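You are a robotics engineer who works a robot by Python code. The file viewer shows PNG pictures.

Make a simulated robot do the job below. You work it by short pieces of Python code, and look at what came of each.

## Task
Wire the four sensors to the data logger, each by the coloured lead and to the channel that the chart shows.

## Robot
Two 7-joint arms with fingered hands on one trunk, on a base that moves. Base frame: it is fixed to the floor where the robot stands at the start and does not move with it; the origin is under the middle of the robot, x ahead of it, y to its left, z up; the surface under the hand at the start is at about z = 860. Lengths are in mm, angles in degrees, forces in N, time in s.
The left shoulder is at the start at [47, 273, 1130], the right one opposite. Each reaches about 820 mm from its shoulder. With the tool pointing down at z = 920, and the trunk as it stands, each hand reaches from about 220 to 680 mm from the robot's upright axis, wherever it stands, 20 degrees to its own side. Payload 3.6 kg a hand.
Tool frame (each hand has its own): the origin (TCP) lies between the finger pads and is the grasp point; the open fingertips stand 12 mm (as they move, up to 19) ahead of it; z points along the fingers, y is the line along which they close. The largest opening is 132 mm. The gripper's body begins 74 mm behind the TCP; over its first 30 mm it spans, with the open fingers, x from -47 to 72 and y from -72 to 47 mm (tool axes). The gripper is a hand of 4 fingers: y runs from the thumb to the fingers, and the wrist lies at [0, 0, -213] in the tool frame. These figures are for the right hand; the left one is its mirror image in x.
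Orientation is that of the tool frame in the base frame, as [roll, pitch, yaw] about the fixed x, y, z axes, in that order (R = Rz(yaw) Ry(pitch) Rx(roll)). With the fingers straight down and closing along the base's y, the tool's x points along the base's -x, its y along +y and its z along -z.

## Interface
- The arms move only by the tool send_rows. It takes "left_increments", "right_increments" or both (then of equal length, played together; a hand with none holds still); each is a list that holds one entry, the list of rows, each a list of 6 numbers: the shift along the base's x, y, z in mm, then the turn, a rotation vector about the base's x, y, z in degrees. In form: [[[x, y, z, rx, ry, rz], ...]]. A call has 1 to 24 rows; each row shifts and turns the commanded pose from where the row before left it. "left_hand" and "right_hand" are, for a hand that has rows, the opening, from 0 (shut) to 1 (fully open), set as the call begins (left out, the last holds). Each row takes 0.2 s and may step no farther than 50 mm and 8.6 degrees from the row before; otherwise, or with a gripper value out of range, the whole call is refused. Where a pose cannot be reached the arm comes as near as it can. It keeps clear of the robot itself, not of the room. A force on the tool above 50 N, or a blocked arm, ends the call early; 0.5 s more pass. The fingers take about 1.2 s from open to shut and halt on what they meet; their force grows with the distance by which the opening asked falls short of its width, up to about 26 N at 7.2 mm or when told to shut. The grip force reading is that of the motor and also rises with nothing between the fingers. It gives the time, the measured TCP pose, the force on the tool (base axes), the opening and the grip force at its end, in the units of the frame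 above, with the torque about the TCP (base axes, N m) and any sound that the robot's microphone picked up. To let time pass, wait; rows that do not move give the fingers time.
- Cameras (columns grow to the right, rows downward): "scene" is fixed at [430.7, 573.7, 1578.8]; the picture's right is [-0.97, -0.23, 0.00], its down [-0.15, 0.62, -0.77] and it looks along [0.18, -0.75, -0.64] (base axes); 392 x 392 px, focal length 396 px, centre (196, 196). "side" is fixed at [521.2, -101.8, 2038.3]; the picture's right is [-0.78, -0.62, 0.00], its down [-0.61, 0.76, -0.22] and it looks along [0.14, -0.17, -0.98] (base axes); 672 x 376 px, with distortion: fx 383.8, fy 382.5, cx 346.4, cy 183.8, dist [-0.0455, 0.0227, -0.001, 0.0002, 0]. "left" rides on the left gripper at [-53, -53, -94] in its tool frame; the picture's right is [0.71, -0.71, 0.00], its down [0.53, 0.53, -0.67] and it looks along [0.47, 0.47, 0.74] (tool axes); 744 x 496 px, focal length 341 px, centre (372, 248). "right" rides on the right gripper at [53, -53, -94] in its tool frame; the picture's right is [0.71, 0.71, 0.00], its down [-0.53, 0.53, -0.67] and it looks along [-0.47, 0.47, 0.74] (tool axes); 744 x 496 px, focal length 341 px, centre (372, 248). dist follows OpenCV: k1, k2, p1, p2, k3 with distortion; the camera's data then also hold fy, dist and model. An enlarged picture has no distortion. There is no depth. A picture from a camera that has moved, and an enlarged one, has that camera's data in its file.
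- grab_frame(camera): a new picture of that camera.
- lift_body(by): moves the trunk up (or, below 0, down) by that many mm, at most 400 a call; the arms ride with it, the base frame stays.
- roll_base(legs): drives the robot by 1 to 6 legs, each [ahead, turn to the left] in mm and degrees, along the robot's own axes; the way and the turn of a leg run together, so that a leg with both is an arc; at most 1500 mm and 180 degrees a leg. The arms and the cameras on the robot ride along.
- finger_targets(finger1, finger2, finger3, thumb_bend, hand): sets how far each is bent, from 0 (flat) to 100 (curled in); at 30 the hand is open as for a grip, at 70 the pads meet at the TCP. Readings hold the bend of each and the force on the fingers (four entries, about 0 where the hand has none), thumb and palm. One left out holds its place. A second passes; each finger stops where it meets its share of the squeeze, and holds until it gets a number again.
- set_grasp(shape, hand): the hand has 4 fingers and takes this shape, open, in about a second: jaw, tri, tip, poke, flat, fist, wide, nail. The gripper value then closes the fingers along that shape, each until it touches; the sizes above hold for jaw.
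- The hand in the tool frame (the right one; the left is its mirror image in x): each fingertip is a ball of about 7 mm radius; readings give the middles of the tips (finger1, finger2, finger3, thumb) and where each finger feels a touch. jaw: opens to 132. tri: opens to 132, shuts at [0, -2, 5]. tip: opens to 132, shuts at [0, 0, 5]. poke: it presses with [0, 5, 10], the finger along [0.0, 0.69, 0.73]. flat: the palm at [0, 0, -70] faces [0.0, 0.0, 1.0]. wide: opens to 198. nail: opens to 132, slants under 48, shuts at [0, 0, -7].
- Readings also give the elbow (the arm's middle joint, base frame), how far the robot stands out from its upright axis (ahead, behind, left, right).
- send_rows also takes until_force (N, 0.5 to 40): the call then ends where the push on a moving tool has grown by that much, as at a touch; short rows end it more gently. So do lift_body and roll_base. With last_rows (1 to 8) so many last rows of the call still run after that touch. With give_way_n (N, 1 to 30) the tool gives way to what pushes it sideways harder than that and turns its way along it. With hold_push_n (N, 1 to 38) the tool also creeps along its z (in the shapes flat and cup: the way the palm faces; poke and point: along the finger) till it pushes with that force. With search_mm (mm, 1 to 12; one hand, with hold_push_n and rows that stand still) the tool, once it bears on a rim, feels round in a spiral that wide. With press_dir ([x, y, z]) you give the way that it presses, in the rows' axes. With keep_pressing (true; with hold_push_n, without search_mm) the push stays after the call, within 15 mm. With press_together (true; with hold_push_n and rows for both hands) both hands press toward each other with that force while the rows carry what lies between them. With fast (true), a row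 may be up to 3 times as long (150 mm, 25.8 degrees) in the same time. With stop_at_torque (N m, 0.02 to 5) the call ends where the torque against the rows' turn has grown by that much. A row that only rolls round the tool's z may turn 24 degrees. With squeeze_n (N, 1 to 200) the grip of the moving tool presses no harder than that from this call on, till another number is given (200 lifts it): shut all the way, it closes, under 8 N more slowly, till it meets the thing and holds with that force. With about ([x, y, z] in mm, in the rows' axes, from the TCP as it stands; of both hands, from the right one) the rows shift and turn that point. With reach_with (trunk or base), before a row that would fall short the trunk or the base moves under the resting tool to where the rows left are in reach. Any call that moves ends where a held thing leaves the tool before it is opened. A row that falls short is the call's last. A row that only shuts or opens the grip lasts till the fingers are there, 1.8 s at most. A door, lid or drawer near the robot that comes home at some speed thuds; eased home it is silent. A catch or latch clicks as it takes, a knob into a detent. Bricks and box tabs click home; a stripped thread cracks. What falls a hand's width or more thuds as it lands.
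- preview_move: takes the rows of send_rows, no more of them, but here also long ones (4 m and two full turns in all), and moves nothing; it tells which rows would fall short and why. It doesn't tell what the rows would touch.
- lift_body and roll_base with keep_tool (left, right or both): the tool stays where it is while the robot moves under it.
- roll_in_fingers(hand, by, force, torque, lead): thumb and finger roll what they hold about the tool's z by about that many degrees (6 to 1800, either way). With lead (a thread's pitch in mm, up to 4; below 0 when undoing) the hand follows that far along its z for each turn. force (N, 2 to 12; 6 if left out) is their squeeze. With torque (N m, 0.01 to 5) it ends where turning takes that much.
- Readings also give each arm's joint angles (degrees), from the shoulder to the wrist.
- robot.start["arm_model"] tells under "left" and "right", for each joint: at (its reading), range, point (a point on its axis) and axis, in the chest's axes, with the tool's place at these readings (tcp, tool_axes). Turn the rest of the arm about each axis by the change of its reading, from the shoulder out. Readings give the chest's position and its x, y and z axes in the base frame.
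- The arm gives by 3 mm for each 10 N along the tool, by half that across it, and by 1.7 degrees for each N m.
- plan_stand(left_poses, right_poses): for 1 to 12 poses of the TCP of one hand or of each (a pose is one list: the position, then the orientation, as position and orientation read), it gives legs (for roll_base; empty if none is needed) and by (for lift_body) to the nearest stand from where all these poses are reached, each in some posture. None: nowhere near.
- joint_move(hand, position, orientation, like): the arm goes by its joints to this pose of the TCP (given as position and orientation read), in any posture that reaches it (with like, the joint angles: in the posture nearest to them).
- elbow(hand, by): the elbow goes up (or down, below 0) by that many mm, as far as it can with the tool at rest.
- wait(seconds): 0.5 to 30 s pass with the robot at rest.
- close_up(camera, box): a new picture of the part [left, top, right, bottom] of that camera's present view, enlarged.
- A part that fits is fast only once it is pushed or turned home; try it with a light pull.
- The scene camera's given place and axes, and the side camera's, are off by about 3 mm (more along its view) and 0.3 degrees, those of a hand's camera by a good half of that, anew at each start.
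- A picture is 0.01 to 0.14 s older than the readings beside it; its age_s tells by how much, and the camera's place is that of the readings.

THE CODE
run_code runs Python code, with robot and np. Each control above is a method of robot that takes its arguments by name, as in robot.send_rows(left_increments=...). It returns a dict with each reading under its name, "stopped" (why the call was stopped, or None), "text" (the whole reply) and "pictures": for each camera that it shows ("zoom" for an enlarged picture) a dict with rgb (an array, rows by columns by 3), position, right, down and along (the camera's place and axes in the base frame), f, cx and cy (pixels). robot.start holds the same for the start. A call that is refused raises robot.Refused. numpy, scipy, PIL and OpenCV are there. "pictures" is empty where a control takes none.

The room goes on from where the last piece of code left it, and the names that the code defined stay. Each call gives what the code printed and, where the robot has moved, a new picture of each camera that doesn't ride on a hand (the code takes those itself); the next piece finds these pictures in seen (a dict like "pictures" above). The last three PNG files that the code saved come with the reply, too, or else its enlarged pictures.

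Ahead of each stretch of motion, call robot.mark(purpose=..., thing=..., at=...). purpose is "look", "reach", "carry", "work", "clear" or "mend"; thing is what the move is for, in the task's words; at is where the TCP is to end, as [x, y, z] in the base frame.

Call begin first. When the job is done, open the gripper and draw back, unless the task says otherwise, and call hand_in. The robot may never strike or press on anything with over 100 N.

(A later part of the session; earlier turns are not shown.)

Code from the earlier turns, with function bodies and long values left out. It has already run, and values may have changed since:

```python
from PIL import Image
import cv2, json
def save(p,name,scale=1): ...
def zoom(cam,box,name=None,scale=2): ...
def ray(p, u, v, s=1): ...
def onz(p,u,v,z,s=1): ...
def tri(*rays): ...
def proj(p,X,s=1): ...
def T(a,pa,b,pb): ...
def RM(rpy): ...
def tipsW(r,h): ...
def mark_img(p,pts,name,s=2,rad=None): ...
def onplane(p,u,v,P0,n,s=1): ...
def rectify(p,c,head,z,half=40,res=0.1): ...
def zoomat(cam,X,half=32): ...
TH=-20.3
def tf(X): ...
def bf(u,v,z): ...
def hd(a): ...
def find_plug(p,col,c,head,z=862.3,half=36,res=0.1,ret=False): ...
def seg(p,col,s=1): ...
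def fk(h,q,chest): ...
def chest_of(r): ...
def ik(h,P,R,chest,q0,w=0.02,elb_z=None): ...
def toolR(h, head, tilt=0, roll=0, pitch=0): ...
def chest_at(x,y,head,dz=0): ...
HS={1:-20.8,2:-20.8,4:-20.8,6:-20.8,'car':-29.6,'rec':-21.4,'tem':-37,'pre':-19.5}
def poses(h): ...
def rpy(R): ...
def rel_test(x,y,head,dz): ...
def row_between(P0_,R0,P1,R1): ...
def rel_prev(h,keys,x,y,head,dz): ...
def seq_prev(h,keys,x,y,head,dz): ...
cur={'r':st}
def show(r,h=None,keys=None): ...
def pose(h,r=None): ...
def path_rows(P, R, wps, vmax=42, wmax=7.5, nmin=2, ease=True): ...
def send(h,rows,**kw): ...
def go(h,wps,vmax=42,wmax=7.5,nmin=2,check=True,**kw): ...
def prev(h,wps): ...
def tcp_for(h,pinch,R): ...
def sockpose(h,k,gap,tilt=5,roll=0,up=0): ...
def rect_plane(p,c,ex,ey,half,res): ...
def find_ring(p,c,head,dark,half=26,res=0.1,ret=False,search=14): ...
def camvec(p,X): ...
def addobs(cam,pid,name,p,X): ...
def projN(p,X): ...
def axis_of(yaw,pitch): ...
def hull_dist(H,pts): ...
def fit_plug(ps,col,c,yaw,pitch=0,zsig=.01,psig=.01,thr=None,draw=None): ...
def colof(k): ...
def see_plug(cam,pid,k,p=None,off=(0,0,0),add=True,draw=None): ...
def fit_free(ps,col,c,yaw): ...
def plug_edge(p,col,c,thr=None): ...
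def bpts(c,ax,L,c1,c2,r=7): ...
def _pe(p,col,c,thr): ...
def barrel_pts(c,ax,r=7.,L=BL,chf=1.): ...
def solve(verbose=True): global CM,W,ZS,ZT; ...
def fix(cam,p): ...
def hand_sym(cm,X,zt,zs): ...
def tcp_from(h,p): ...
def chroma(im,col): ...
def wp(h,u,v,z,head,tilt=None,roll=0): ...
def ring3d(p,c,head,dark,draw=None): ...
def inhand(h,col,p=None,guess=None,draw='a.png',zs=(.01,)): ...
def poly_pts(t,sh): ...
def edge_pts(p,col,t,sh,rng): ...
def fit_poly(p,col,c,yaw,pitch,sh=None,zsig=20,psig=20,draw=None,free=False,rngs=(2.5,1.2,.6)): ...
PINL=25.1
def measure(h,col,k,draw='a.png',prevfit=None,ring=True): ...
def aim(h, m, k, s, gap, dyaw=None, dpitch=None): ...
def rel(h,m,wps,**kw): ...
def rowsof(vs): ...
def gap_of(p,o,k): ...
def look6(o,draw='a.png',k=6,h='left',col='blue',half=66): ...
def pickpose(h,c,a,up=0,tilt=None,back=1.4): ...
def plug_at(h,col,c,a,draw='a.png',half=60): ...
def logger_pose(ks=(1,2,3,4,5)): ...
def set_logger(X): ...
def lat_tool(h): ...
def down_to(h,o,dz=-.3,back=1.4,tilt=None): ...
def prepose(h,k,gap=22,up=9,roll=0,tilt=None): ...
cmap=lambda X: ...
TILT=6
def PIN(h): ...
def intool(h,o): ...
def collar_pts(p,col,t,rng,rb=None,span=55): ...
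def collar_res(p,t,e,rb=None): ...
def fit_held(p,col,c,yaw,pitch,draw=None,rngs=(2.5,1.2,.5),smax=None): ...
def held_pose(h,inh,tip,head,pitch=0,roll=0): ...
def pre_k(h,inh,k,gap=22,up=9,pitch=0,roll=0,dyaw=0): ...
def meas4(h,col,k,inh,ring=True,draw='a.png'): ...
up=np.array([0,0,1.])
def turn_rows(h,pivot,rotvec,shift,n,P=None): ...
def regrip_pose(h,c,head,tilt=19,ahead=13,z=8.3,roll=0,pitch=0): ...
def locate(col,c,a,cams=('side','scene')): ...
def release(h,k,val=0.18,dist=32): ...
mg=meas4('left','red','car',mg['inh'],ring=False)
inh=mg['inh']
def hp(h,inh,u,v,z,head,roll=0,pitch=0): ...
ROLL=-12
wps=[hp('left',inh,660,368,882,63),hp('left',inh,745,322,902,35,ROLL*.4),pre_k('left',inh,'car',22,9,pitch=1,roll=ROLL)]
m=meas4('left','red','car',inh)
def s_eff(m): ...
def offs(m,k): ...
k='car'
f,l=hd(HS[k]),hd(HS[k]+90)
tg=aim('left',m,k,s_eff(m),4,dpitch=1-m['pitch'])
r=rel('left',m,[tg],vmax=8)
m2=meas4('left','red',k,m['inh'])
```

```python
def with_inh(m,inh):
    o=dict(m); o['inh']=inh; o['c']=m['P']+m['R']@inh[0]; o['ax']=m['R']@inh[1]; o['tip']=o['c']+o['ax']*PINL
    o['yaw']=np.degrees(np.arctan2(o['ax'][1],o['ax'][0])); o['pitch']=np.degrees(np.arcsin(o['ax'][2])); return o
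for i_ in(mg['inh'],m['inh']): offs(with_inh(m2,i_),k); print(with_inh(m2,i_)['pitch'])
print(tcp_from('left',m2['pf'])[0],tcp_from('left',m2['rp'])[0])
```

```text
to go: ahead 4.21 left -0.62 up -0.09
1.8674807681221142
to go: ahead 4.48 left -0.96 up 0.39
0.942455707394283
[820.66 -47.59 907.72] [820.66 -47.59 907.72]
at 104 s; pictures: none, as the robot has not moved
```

```python
inh=((mg['inh'][0]+m['inh'][0])/2,(mg['inh'][1]+m['inh'][1])/2)
def box_img(k,half=34): return zoomat('side',W[k]+hd(HS[k])*50+np.array([0,0,40.]),half)
def shift_of(p0,p1,box):
    a=cv2.cvtColor(np.asarray(p0['rgb']).astype(np.uint8),cv2.COLOR_RGB2GRAY).astype(np.float32); b=cv2.cvtColor(np.asarray(p1['rgb']).astype(np.uint8),cv2.COLOR_RGB2GRAY).astype(np.float32)
    x0,y0,x1,y1=box; s=cv2.matchTemplate(b,a[y0:y1,x0:x1],cv2.TM_CCOEFF_NORMED); iy,ix=np.unravel_index(s.argmax(),s.shape)
    cx,cy=(x0+x1)/2,(y0+y1)/2; return onz(p1,cx+ix-x0,cy+iy-y0,950)-onz(p0,cx,cy,950),round(float(s.max()),2)
b0=box_img(k)
robot.mark(purpose='work',thing='red plug into the CARGA socket',at=[float(x) for x in pose('left')[0]+f*13.8])
r=send('left',rowsof([-l*.8+up*.2+f*.6]+[f*1.6]*10),until_force=8); show(r,'left',['position','orientation','contact_force','torque','finger forces','joint angles'])
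F=np.array(r['left_contact_force']); print('along',F@f,'left',F@l,'up',F[2])
m3=meas4('left','red',k,inh); offs(with_inh(m3,inh),k); print(gap_of(m3['pf'],with_inh(m3,inh),k))
b1=box_img(k); save(b1,'b.png'); print(shift_of(b0,b1,(230,60,420,220)))
```

```text
t 106.9 stopped stopped in row 11 (left hand): the force on the tool changed by as much as was asked; the commanded pose now lies on the row's line, as far along as the tool got
  > left_touch: [[-4.9, -3.4, 4.5], [3.7, 10.3, 7.5], [13.9, 2.9, 7.0], [-3.1, -7.5, 4.7]]
  > left joints allow a turn about the tool's z of: [0.0, -340.0]
  > stopped in row 11 (left hand): the force on the tool changed by as much as was asked; the commanded pose now lies on the row's line, as far along as the tool got
   position [830.3, -52.0, 905.6]
   orientation [-177.7, -14.6, 14.6]
   contact_force [0.4, 2.1, 1.3]
   torque [0.03, -0.02, 0.05]
   finger forces [8.7, 10.8, 13.4, 0.0, 7.6, 0.0]
   joint angles [87.9, 76.6, -87.0, 112.8, -96.7, 80.8, -169.2]
along -0.6894799480247975 left 2.0235160985946523 up 1.3
plug {'c': array([843.74, -57.95, 900.23]), 'yaw': -28.14, 'pitch': -0.96, 'res': 0.013, 'n': (51, 19)} tip [865.87 -69.78 899.81]
in tool: ahead 12.7 left 2.2 z 9.0 | yaw 0.7 tilt 10.2
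socket by size [860.24 -67.04 900.66] ahead -6.25 left -0.40 up 0.85
socket on plane [863.73 -68.3  898.16] ahead -2.60 left 0.23 up -1.65
ring r (np.float64(9.268640282026688), 0.06976817975884408)
to go: ahead -8.18 left 0.25 up 0.51
(2.3, 0.13)
(array([0., 0., 0.]), 0.99)
at 107 s; pictures: scene, side, a.png, c.png, b.png
```

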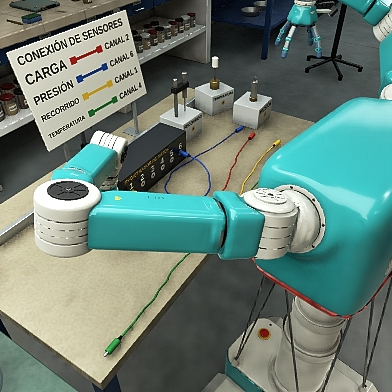

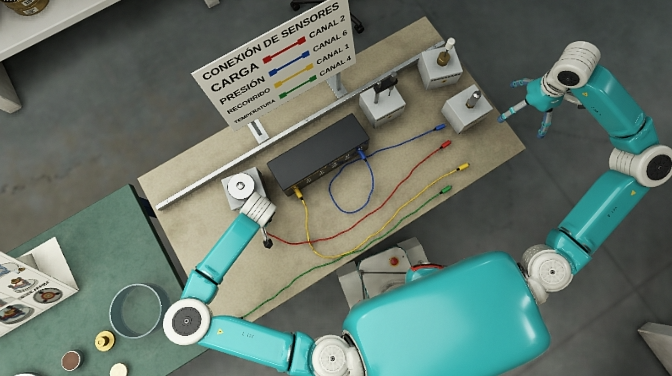

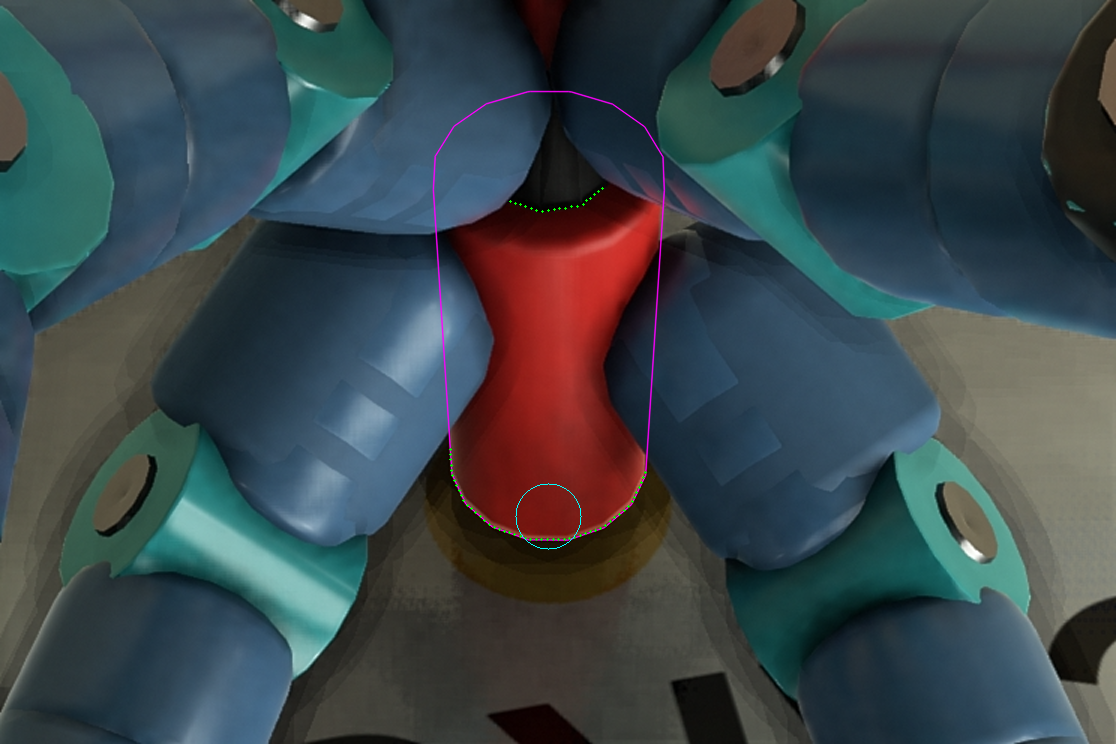

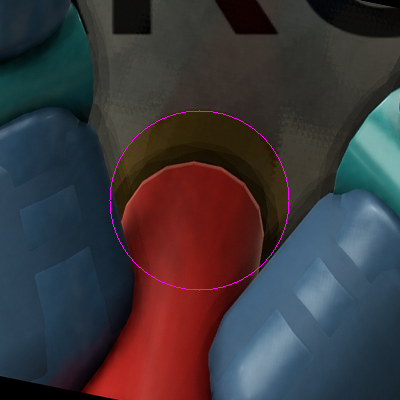

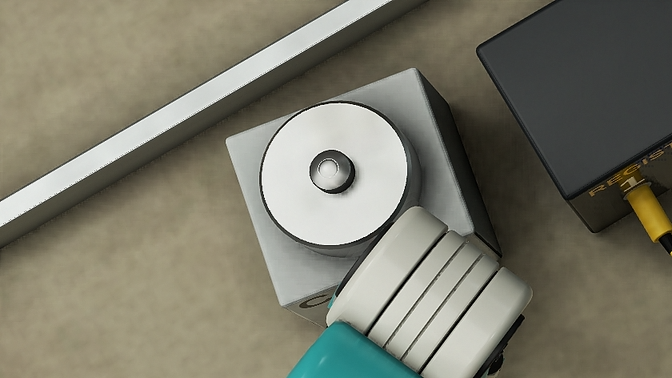

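```python
P,R=pose('left'); piv=P+R@(inh[0]+inh[1]*20)
rows=turn_rows('left',piv,-l*4,l*1.0+up*.6,2)+rowsof([f*1.5]*9)
r=send('left',rows,until_force=13); show(r,'left',['position','orientation','contact_force','torque','finger forces','joint angles'])
F=np.array(r['left_contact_force']); print('along',F@f,'left',F@l,'up',F[2])
m4=meas4('left','red',k,inh,ring=False); print(gap_of(m4['pf'],m4,k))
b1=box_img(k); save(b1,'b.png'); print(shift_of(b0,b1,(230,60,420,200)))
```

```text
t 109.6 stopped stopped in row 11 (left hand): the force on the tool changed by as much as was asked; the commanded pose now lies on the row's line, as far along as the tool got
  > left_touch: [[-4.9, -2.9, 5.6], [2.5, 10.6, 8.2], [13.4, 2.7, 8.1], [-3.0, -7.8, 5.1]]
  > left joints allow a turn about the tool's z of: [0.0, -340.0]
  > heard: snap
  > stopped in row 11 (left hand): the force on the tool changed by as much as was asked; the commanded pose now lies on the row's line, as far along as the tool got
   position [834.5, -54.6, 904.4]
   orientation [179.6, -17.3, 15.2]
   contact_force [-4.3, 1.7, -0.7]
   torque [0.06, 0.11, 0.01]
   finger forces [8.8, 13.3, 12.2, 0.0, 9.5, 0.1]
   joint angles [87.0, 77.7, -86.7, 114.8, -100.5, 78.6, -167.1]
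along -4.578529370065635 left -0.6458086461533212 up -0.7
plug {'c': array([847.33, -59.52, 900.88]), 'yaw': -29.06, 'pitch': 1.36, 'res': 0.012, 'n': (48, 18)} tip [869.27 -71.71 901.48]
in tool: ahead 12.4 left 2.0 z 9.2 | yaw -0.3 tilt 11.3
(0.0, 0.18)
(array([0., 0., 0.]), 1.0)
at 110 s; pictures: scene, side, a.png, b.png
```

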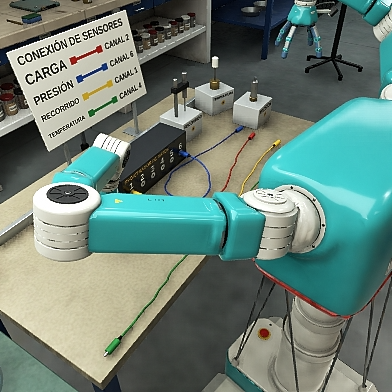

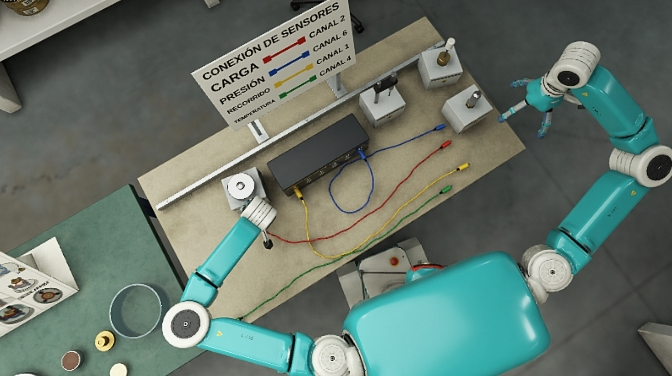

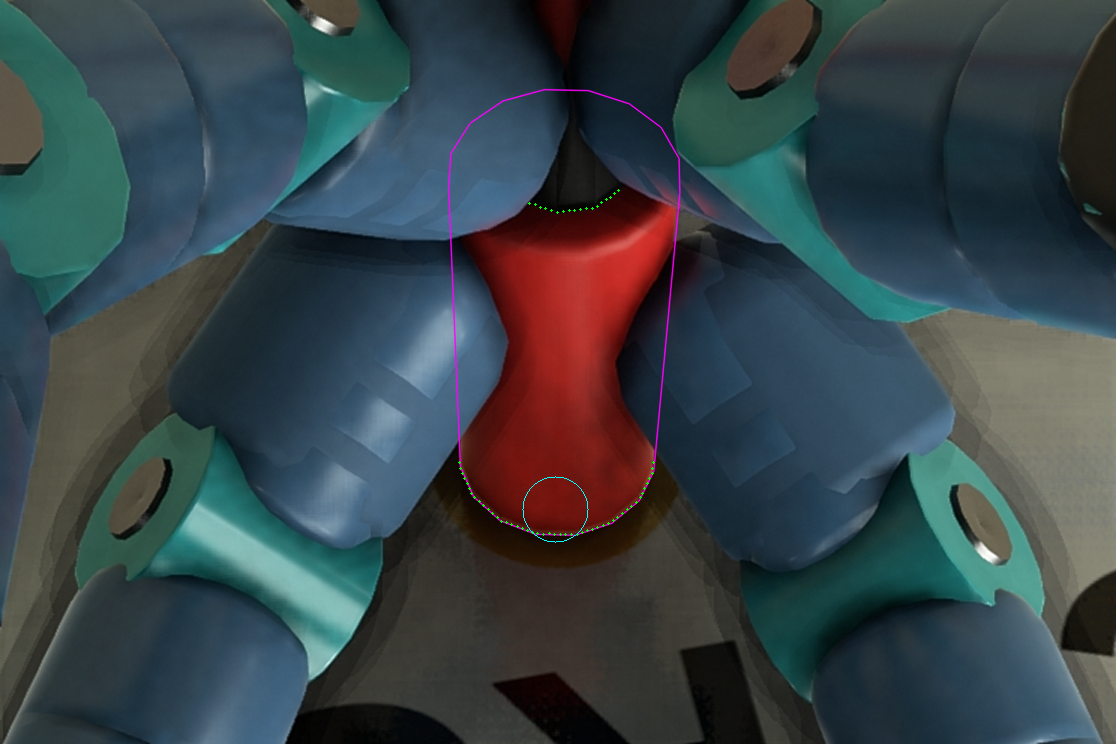

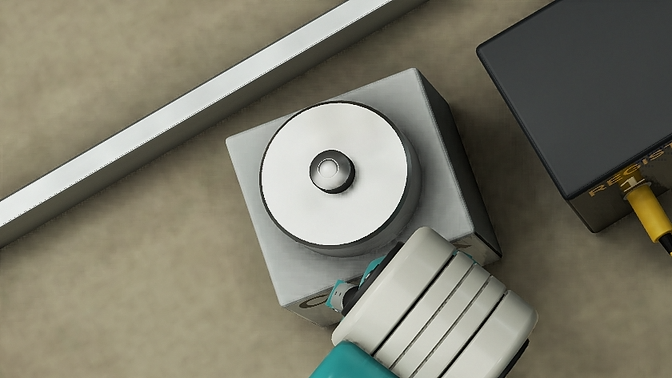

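```python
def pull(h,k,col,m):
    F=np.array(cur['r'][h+'_contact_force']); f=hd(HS[k]); d=(max(-F@f,0)+3)*.6; side=(F-f*(F@f))*.3
    robot.mark(purpose='work',thing='light pull on the %s plug'%col,at=[float(x) for x in pose(h)[0]-f*2])
    r=send(h,rowsof([-f*d/3+side,-f*d/3,-f*d/3,[0,0,0],[0,0,0]])); show(r,h,['position','finger forces'])
    print('pull',np.array(r[h+'_mean force'])@f)
    o=meas4(h,col,k,m['inh'],ring=False); print(gap_of(o['pf'],o,k)); return o
m5=pull('left',k,'red',m4)
lo=locate('green',W['greenL'],70,cams=('scene',))
save(zoom('side',[200,150,480,350]),'c.png',2)
```

```text
t 110.7 stopped None
  > left_mean force: [3.03, -1.9, -1.32]
  > left_touch: [[-4.2, -3.2, 4.9], [4.0, 11.0, 7.6], [13.6, 2.9, 8.1], [-2.8, -8.1, 5.3]]
  > right_mean force: [-0.1, 0.46, 0.1]
  > left joints allow a turn about the tool's z of: [0.0, -340.0]
   position [834.0, -54.3, 904.7]
   finger forces [9.3, 11.1, 10.4, 0.1, 9.5, 0.0]
pull 3.573059182910852
plug {'c': array([847.62, -59.91, 899.59]), 'yaw': -29.03, 'pitch': 1.03, 'res': 0.013, 'n': (48, 18)} tip [869.56 -72.09 900.04]
in tool: ahead 12.8 left 1.9 z 9.5 | yaw -0.3 tilt 11.9
(0.0, 0.17)
scene [682.69 222.81 866.7 ] 72.8 len 30.9
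at 111 s; pictures: scene, side, a.png, b.png, c.png
```

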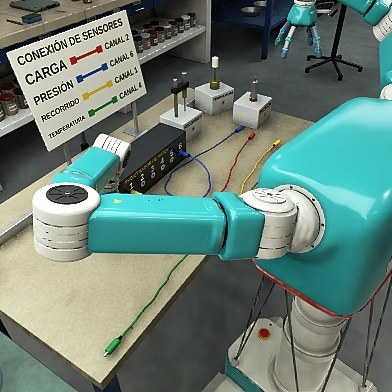

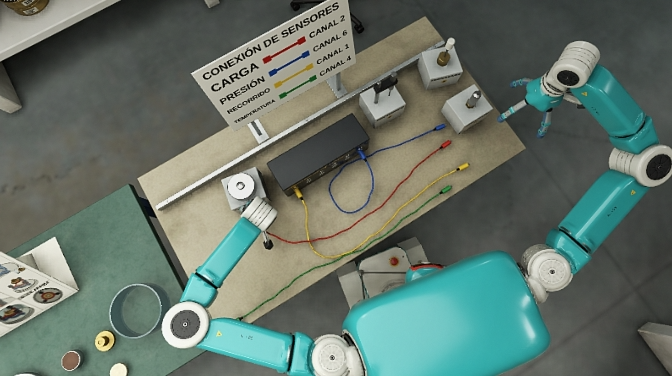

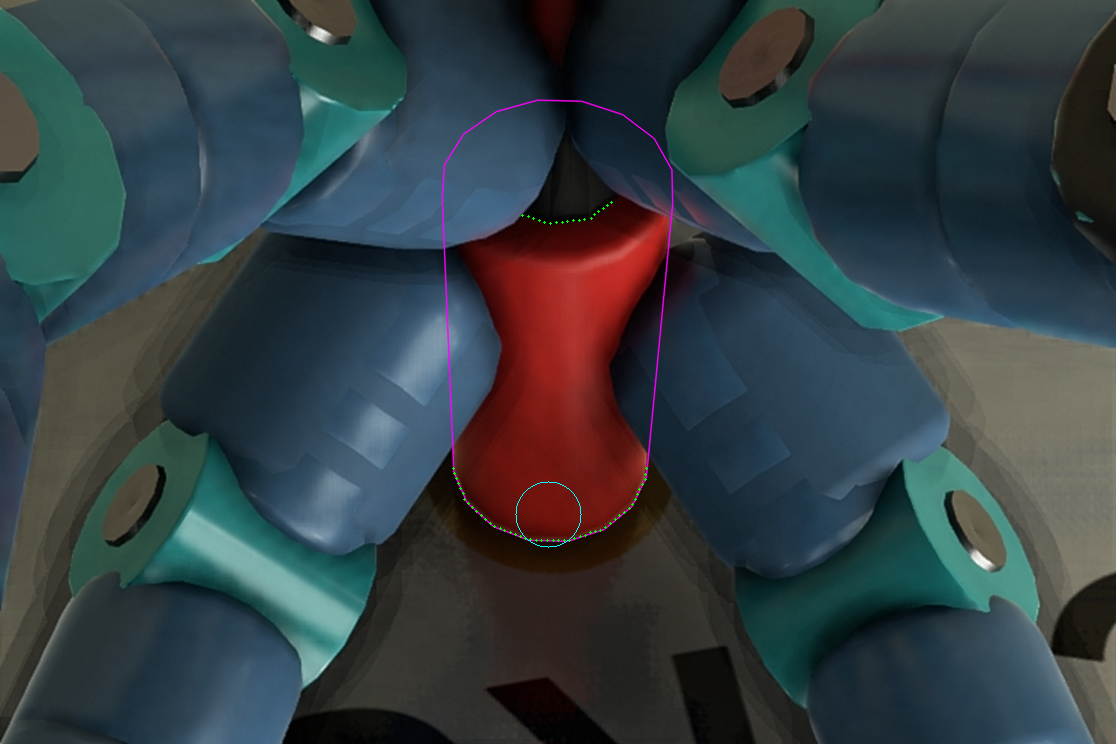

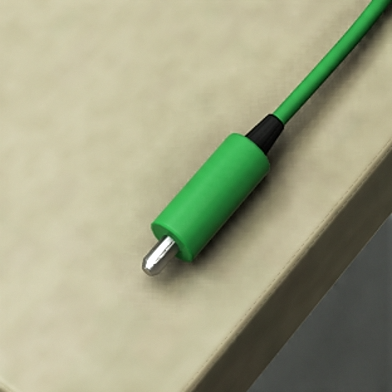

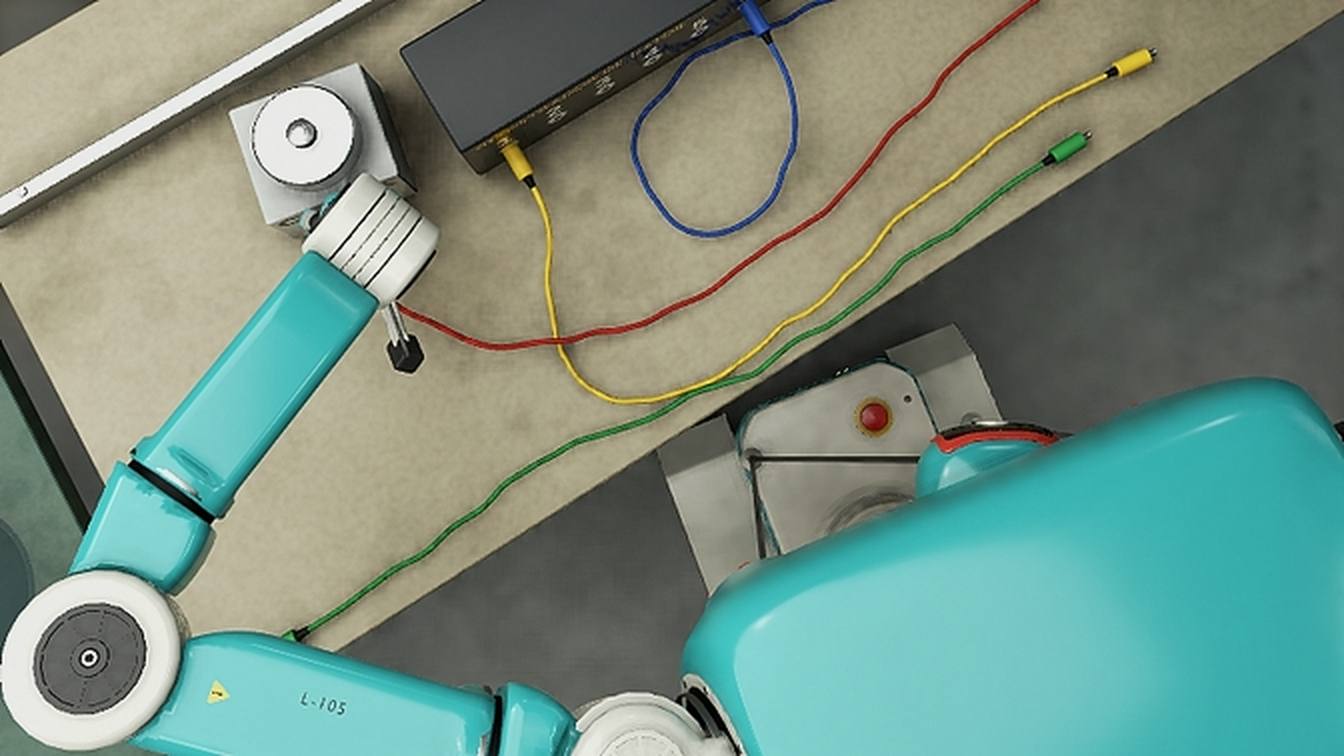

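```python
def release(h,k,val=0.18,dist=32):
    P,R=pose(h); f=hd(HS[k]); d=-R[:,2]*dist-f*5
    robot.mark(purpose='clear',thing=NAME[k],at=[float(x) for x in P+d-f*2])
    return send(h,rowsof([-f*2,d*.25,d*.5,d*.25]),**{h+'_hand':val})
NAME={'car':'red plug in the CARGA sensor',4:'green plug in channel 4',2:'red plug in channel 2','rec':'yellow plug in the RECORRIDO sensor','pre':'blue plug in the PRESIÓN sensor','tem':'green plug in the TEMPERATURA sensor'}
W['greenL']=np.array([682.8,223.2,866.7]); aG=72
hv=pickpose('left',W['greenL'],aG,up=19,back=2.2)
wm=(np.array([765,60,950.]),toolR('left',15,9,-5)); hv2=(hv[0]+np.array([8,-16,18]),toolR('left',aG-5,TILT))
P,R=pose('left'); t=prev('left',[(P-R[:,2]*32-f*7,R),wm,hv2,hv,pickpose('left',W['greenL'],aG,up=-2,back=2.2)]); print(t)
if 'every row' in t:
    r=release('left','car'); show(r,'left',['position','contact_force','finger forces'])
    save(zoomat('left',W['car']-f*12,70),'b.png')
    robot.mark(purpose='reach',thing='green lead, left plug',at=[float(x) for x in pickpose('left',W['greenL'],aG,back=2.2)[0]])
    r=go('left',[wm,hv2,hv]); show(r,'left',['position','orientation','contact_force','joint angles'])
    o=plug_at('left','green',W['greenL'],aG); x=intool('left',o)
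```

```text
every row is in reach
t 111.8 stopped None
  > left joints allow a turn about the tool's z of: [0.0, -340.0]
   position [816.4, -52.1, 936.8]
   contact_force [-0.4, 0.3, 1.0]
   finger forces [0.0, 0.0, 0.0, 0.0, 0.0, 0.0]
t 115.0 stopped None
  > left joints allow a turn about the tool's z of: [70.0, -270.0]
   position [677.1, 209.0, 891.4]
   orientation [175.7, -4.4, 117.3]
   contact_force [-0.3, -1.0, -0.9]
   joint angles [77.5, 132.9, -97.1, 140.4, -90.8, 68.3, -99.8]
{'c': array([683.53, 223.27, 866.57]), 'yaw': 70.86, 'pitch': 0.11, 'res': 0.033, 'n': 196} moved [ 0.73  0.07 -0.13]
in tool: ahead 11.9 left -0.2 z 28.3 | yaw -1.5 tilt 6.1
at 115 s; pictures: scene, side, b.png, a.png
```

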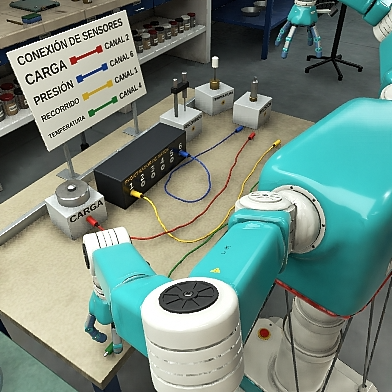

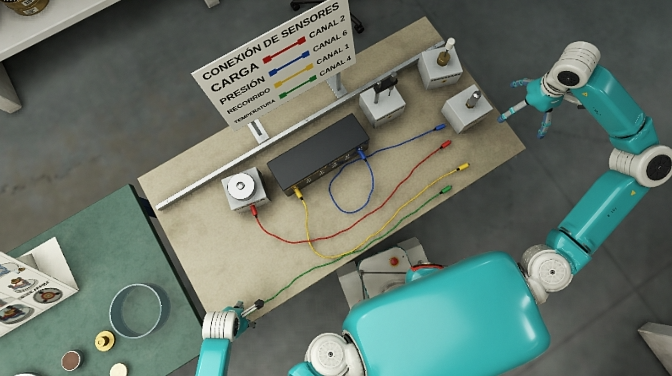

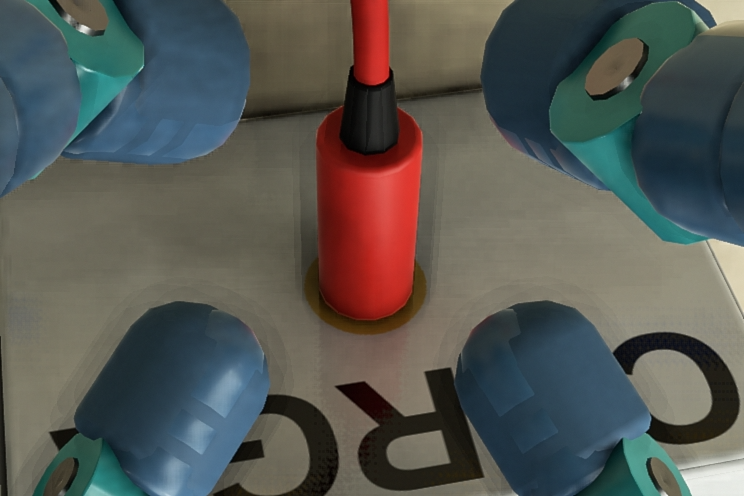

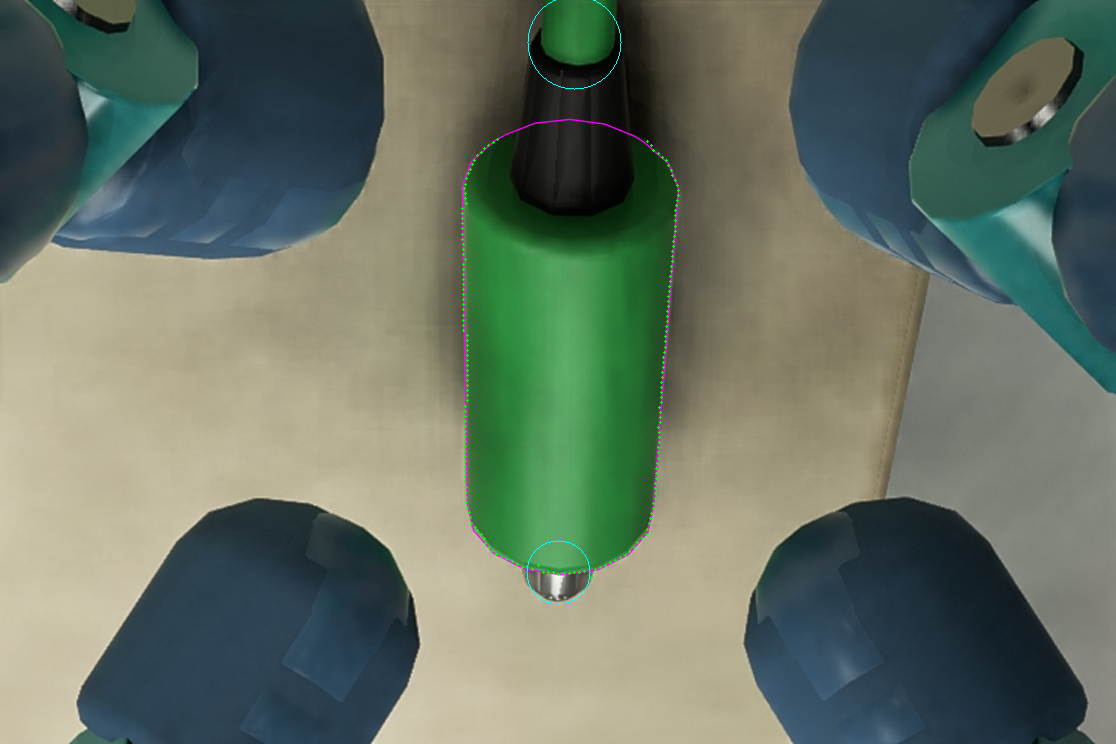

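```python
r=down_to('left',o,dz=-.8,back=2.2); show(r,'left',['position','orientation','contact_force','finger forces'])
o2=plug_at('left','green',o['c'],o['yaw']); x=intool('left',o2)
```

```text
to [679.62 208.59 873.97]
t 116.0 stopped None
  > left_touch: [[-23.3, -4.2, 12.0], -, -, [-4.2, -26.0, 11.6]]
  > left joints allow a turn about the tool's z of: [70.0, -270.0]
   position [680.1, 209.4, 873.8]
   orientation [176.1, -4.6, 115.9]
   contact_force [1.2, -0.8, 4.9]
   finger forces [2.6, 0.0, 0.0, 0.0, 2.5, 0.1]
{'c': array([682.88, 223.74, 868.26]), 'yaw': 70.69, 'pitch': -0.47, 'res': 0.041, 'n': 186} moved [-0.64  0.47  1.69]
in tool: ahead 13.3 left 2.9 z 10.6 | yaw -0.2 tilt 6.6
at 116 s; pictures: scene, side, a.png
```

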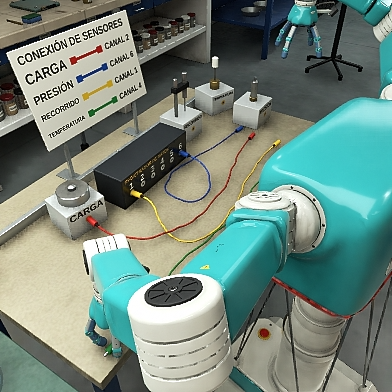

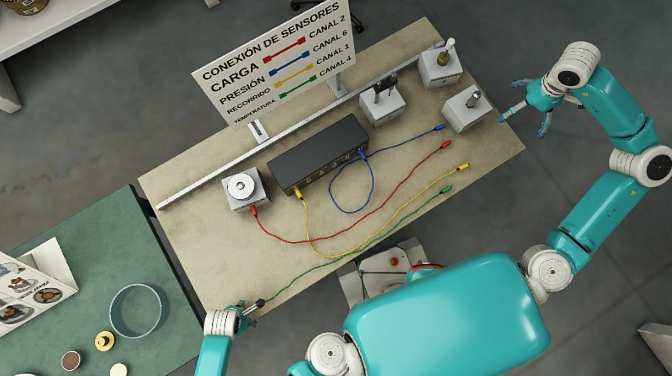

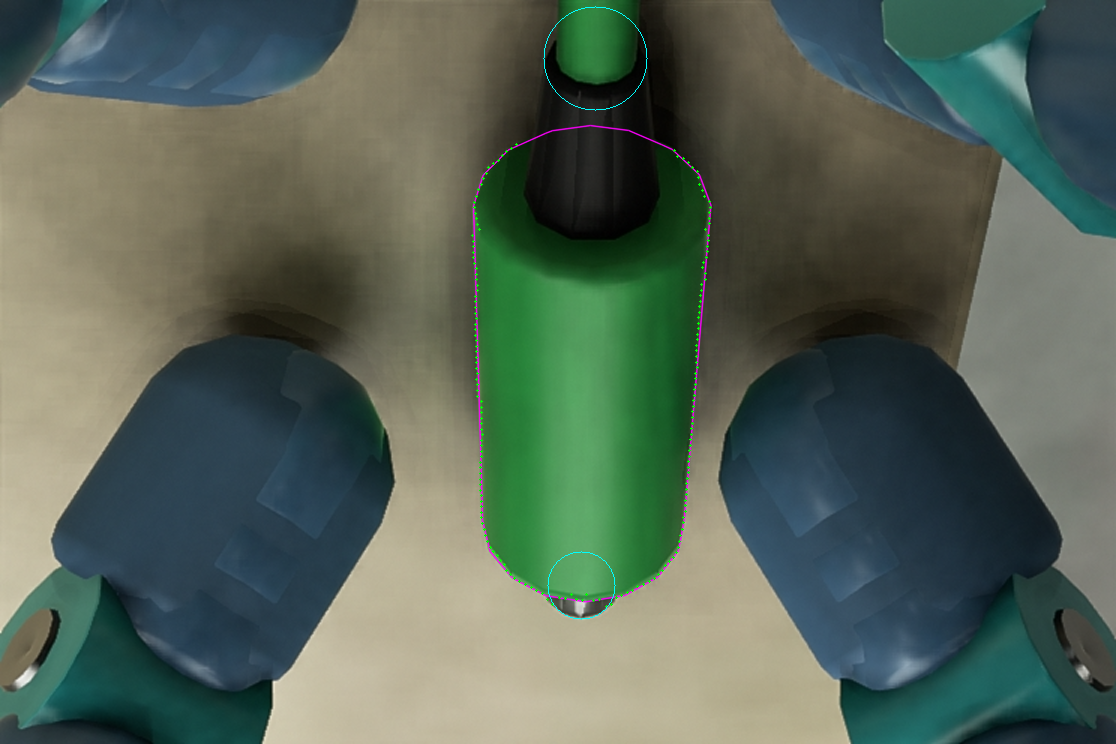

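```python
lp=hd(o2['yaw']+90); fp=hd(o2['yaw'])
r=send('left',rowsof([lp*1.5+up*1.3-fp*.9]+[[0,0,0]]*5),left_hand=0,squeeze_n=12); show(r,'left',['position','orientation','contact_force','grasp_force','finger forces','fingertips'])
mg=meas4('left','green',4,x,ring=False)
inh=mg['inh']
wps=[hp('left',inh,574,470,884,89),hp('left',inh,672,425,905,65),hp('left',inh,745,310,925,30),hp('left',inh,760,150,930,-5),hp('left',inh,770,30,922,-8),pre_k('left',inh,4,22,9,pitch=1)]
P,R=pose('left'); rows=path_rows(P,R,wps,vmax=36,wmax=7); print(len(rows)); print(robot.preview_move(left_increments=[rows])['text'][:300])
```

```text
t 117.6 stopped None
  > left_mean force: [0.1, -0.2, 1.71]
  > left_touch: [[-7.8, -2.8, 5.8], [1.6, 12.4, 5.3], [10.4, 3.4, 5.8], [-2.6, -5.7, 5.8]]
  > right_mean force: [0.14, 0.01, 0.04]
  > left joints allow a turn about the tool's z of: [70.0, -270.0]
   position [678.1, 207.9, 873.2]
   orientation [176.2, -4.5, 115.9]
   contact_force [0.0, 0.2, 1.8]
   grasp_force 12.1
   finger forces [5.7, 9.3, 8.5, 0.0, 6.9, 0.0]
   fingertips [[-10.4, -0.4, 5.2], [-0.3, 15.3, 4.6], [14.2, 0.6, 5.5], [0.0, -9.5, 5.1]]
plug {'c': array([683.  , 224.37, 867.18]), 'yaw': 72.01, 'pitch': -0.64, 'res': 0.019, 'n': (59, 23)} tip [690.75 248.24 866.9 ]
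in tool: ahead 15.1 left 0.7 z 10.5 | yaw 1.0 tilt 6.8
20
every row is in reach
left fingertips at the last pose, as now bent (base frame): [[679.0, -305.0, 911.0], [695.0, -314.0, 913.0], [701.0, -294.0, 913.0], [685.0, -292.0, 911.0]]
at 118 s; pictures: scene, side, a.png
```

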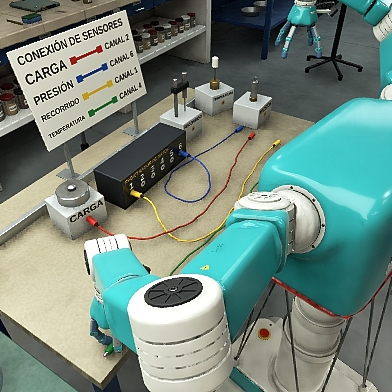

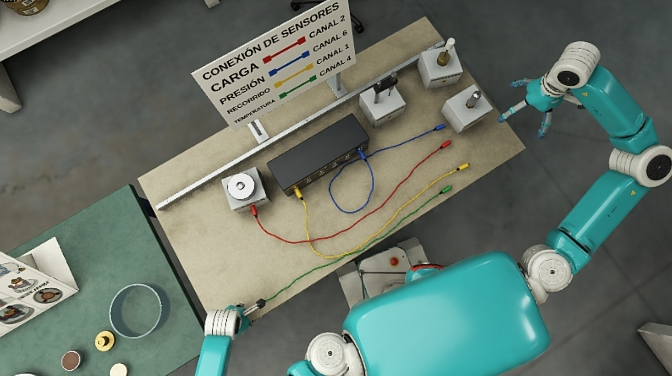

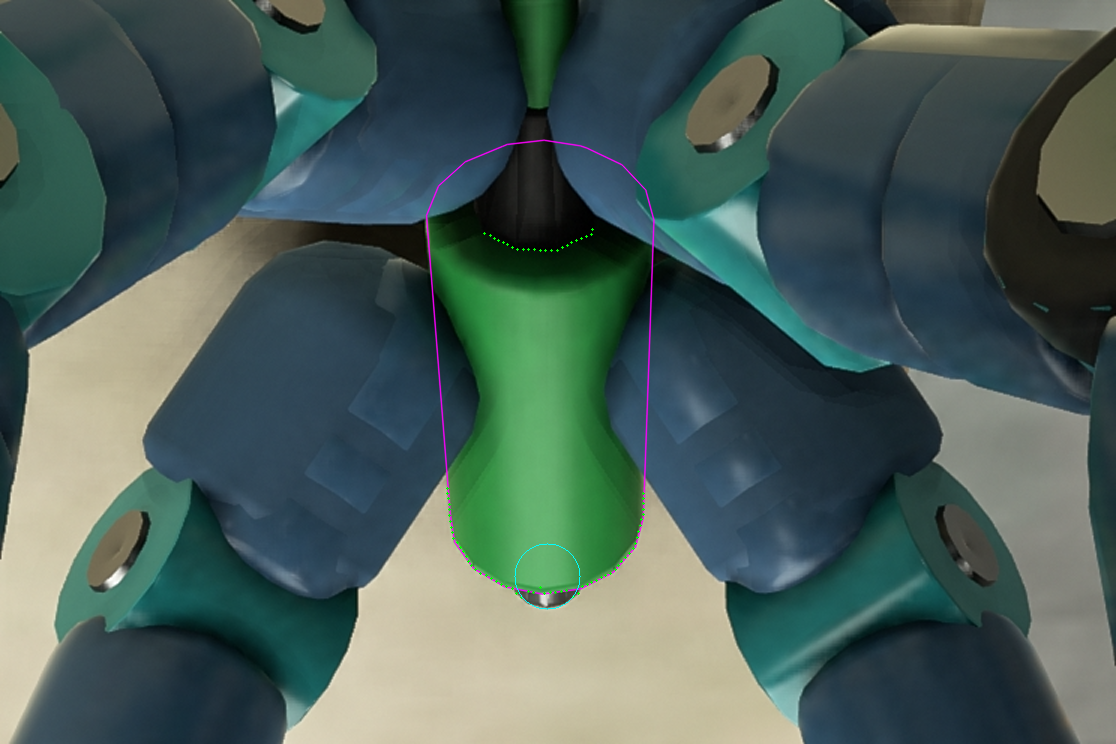

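```python
robot.mark(purpose='carry',thing='green lead to channel 4',at=[float(x) for x in pre_k('left',inh,4,0,0)[0]])
r=go('left',wps[:4],vmax=36,wmax=7); show(r,'left',['position','orientation','contact_force','finger forces','joint angles'])
save(zoom('side',[200,120,500,340]),'c.png',2)
save(robot.grab_frame(camera='left')['pictures']['left'],'b.png',1.5)
```

```text
t 121.1 stopped None
  > left_touch: [[-7.9, -3.2, 5.8], [2.9, 11.8, 8.3], [11.6, 2.7, 7.7], [-2.0, -5.8, 6.7]]
  > left joints allow a turn about the tool's z of: [20.0, -320.0]
  > heard: thud
   position [726.3, -105.5, 940.1]
   orientation [175.1, -4.7, 18.6]
   contact_force [-0.7, -0.5, -0.4]
   finger forces [8.9, 12.2, 11.6, 0.0, 10.1, 0.0]
   joint angles [94.0, 76.1, -83.9, 126.3, -85.4, 77.3, -152.1]
at 122 s; pictures: scene, side, c.png, b.png
```

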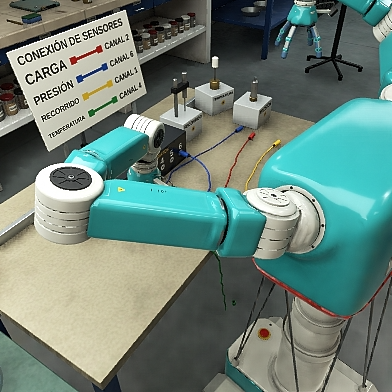

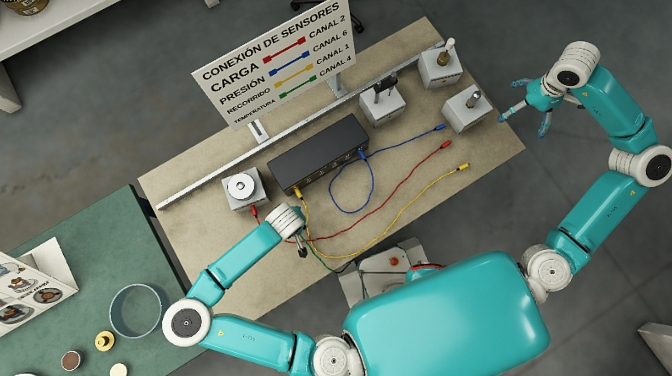

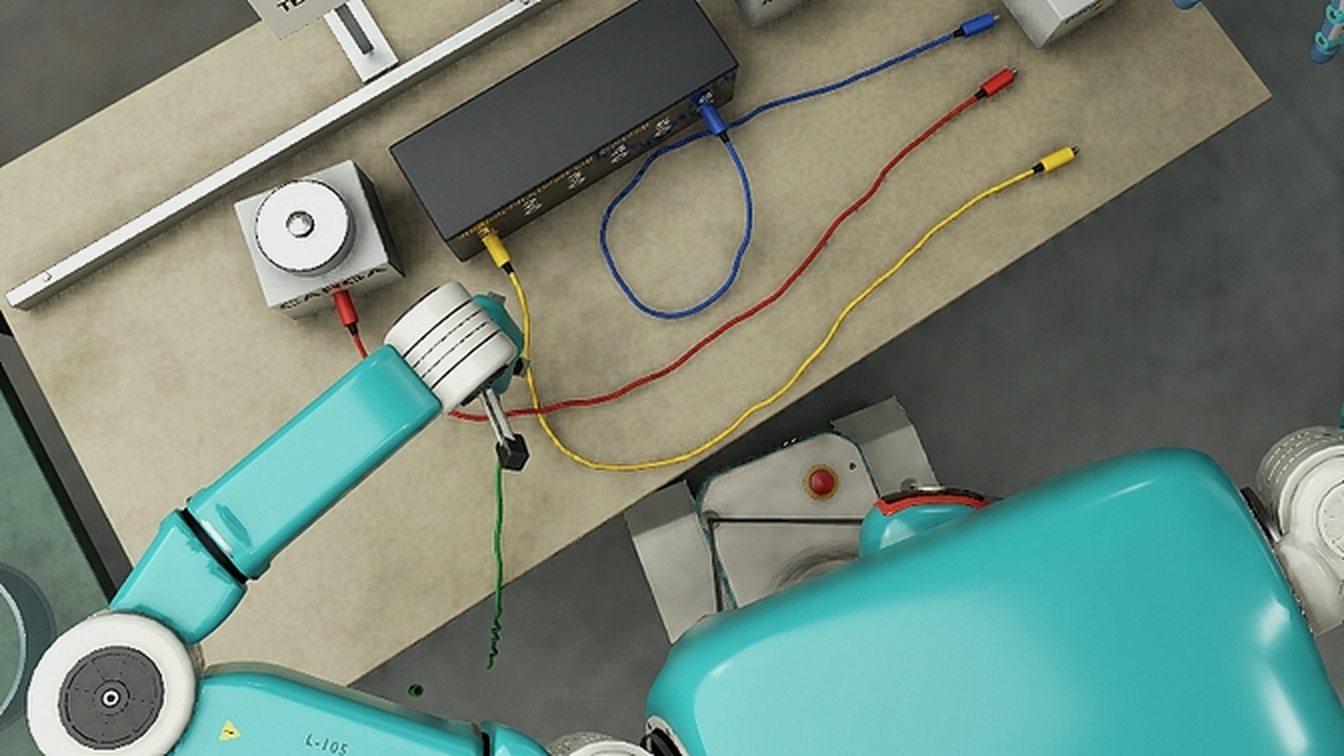

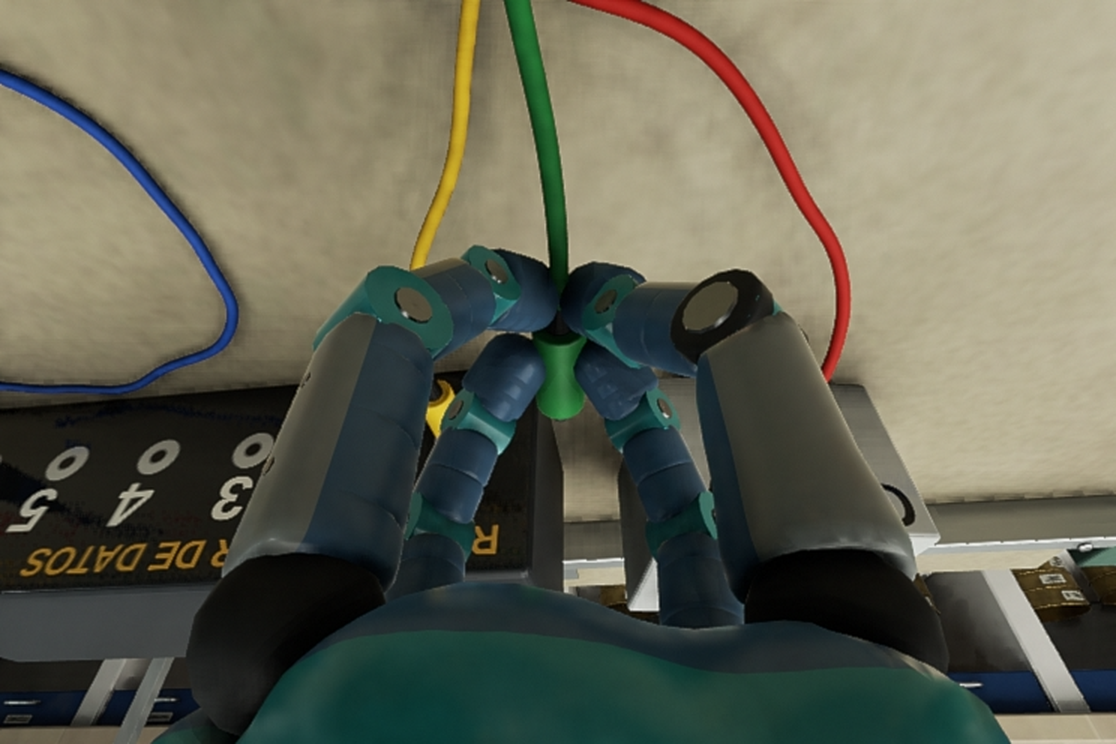

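```python
ims=[];ts=[]
for i in range(8):
    r_=robot.close_up(camera='scene',box=[160,220,290,350]); ims.append(np.asarray(r_['pictures']['zoom']['rgb'])); ts.append(r_.get('time_s'))
print(ts)
Image.fromarray(np.vstack([np.hstack(ims[:4]),np.hstack(ims[4:])]).astype(np.uint8)).save('b.png')
mh=meas4('left','green',4,inh,ring=False)
save(zoom('side',[260,200,460,340]),'c.png',2)
```

```text
[None, None, None, None, None, None, None, None]
plug {'c': array([ 740.19, -113.25,  933.11]), 'yaw': -25.92, 'pitch': -2.07, 'res': 0.014, 'n': (51, 22)} tip [ 762.75 -124.21  932.2 ]
in tool: ahead 13.6 left 0.6 z 9.4 | yaw 0.7 tilt 9.0
at 131 s; pictures: b.png, a.png, c.png
```

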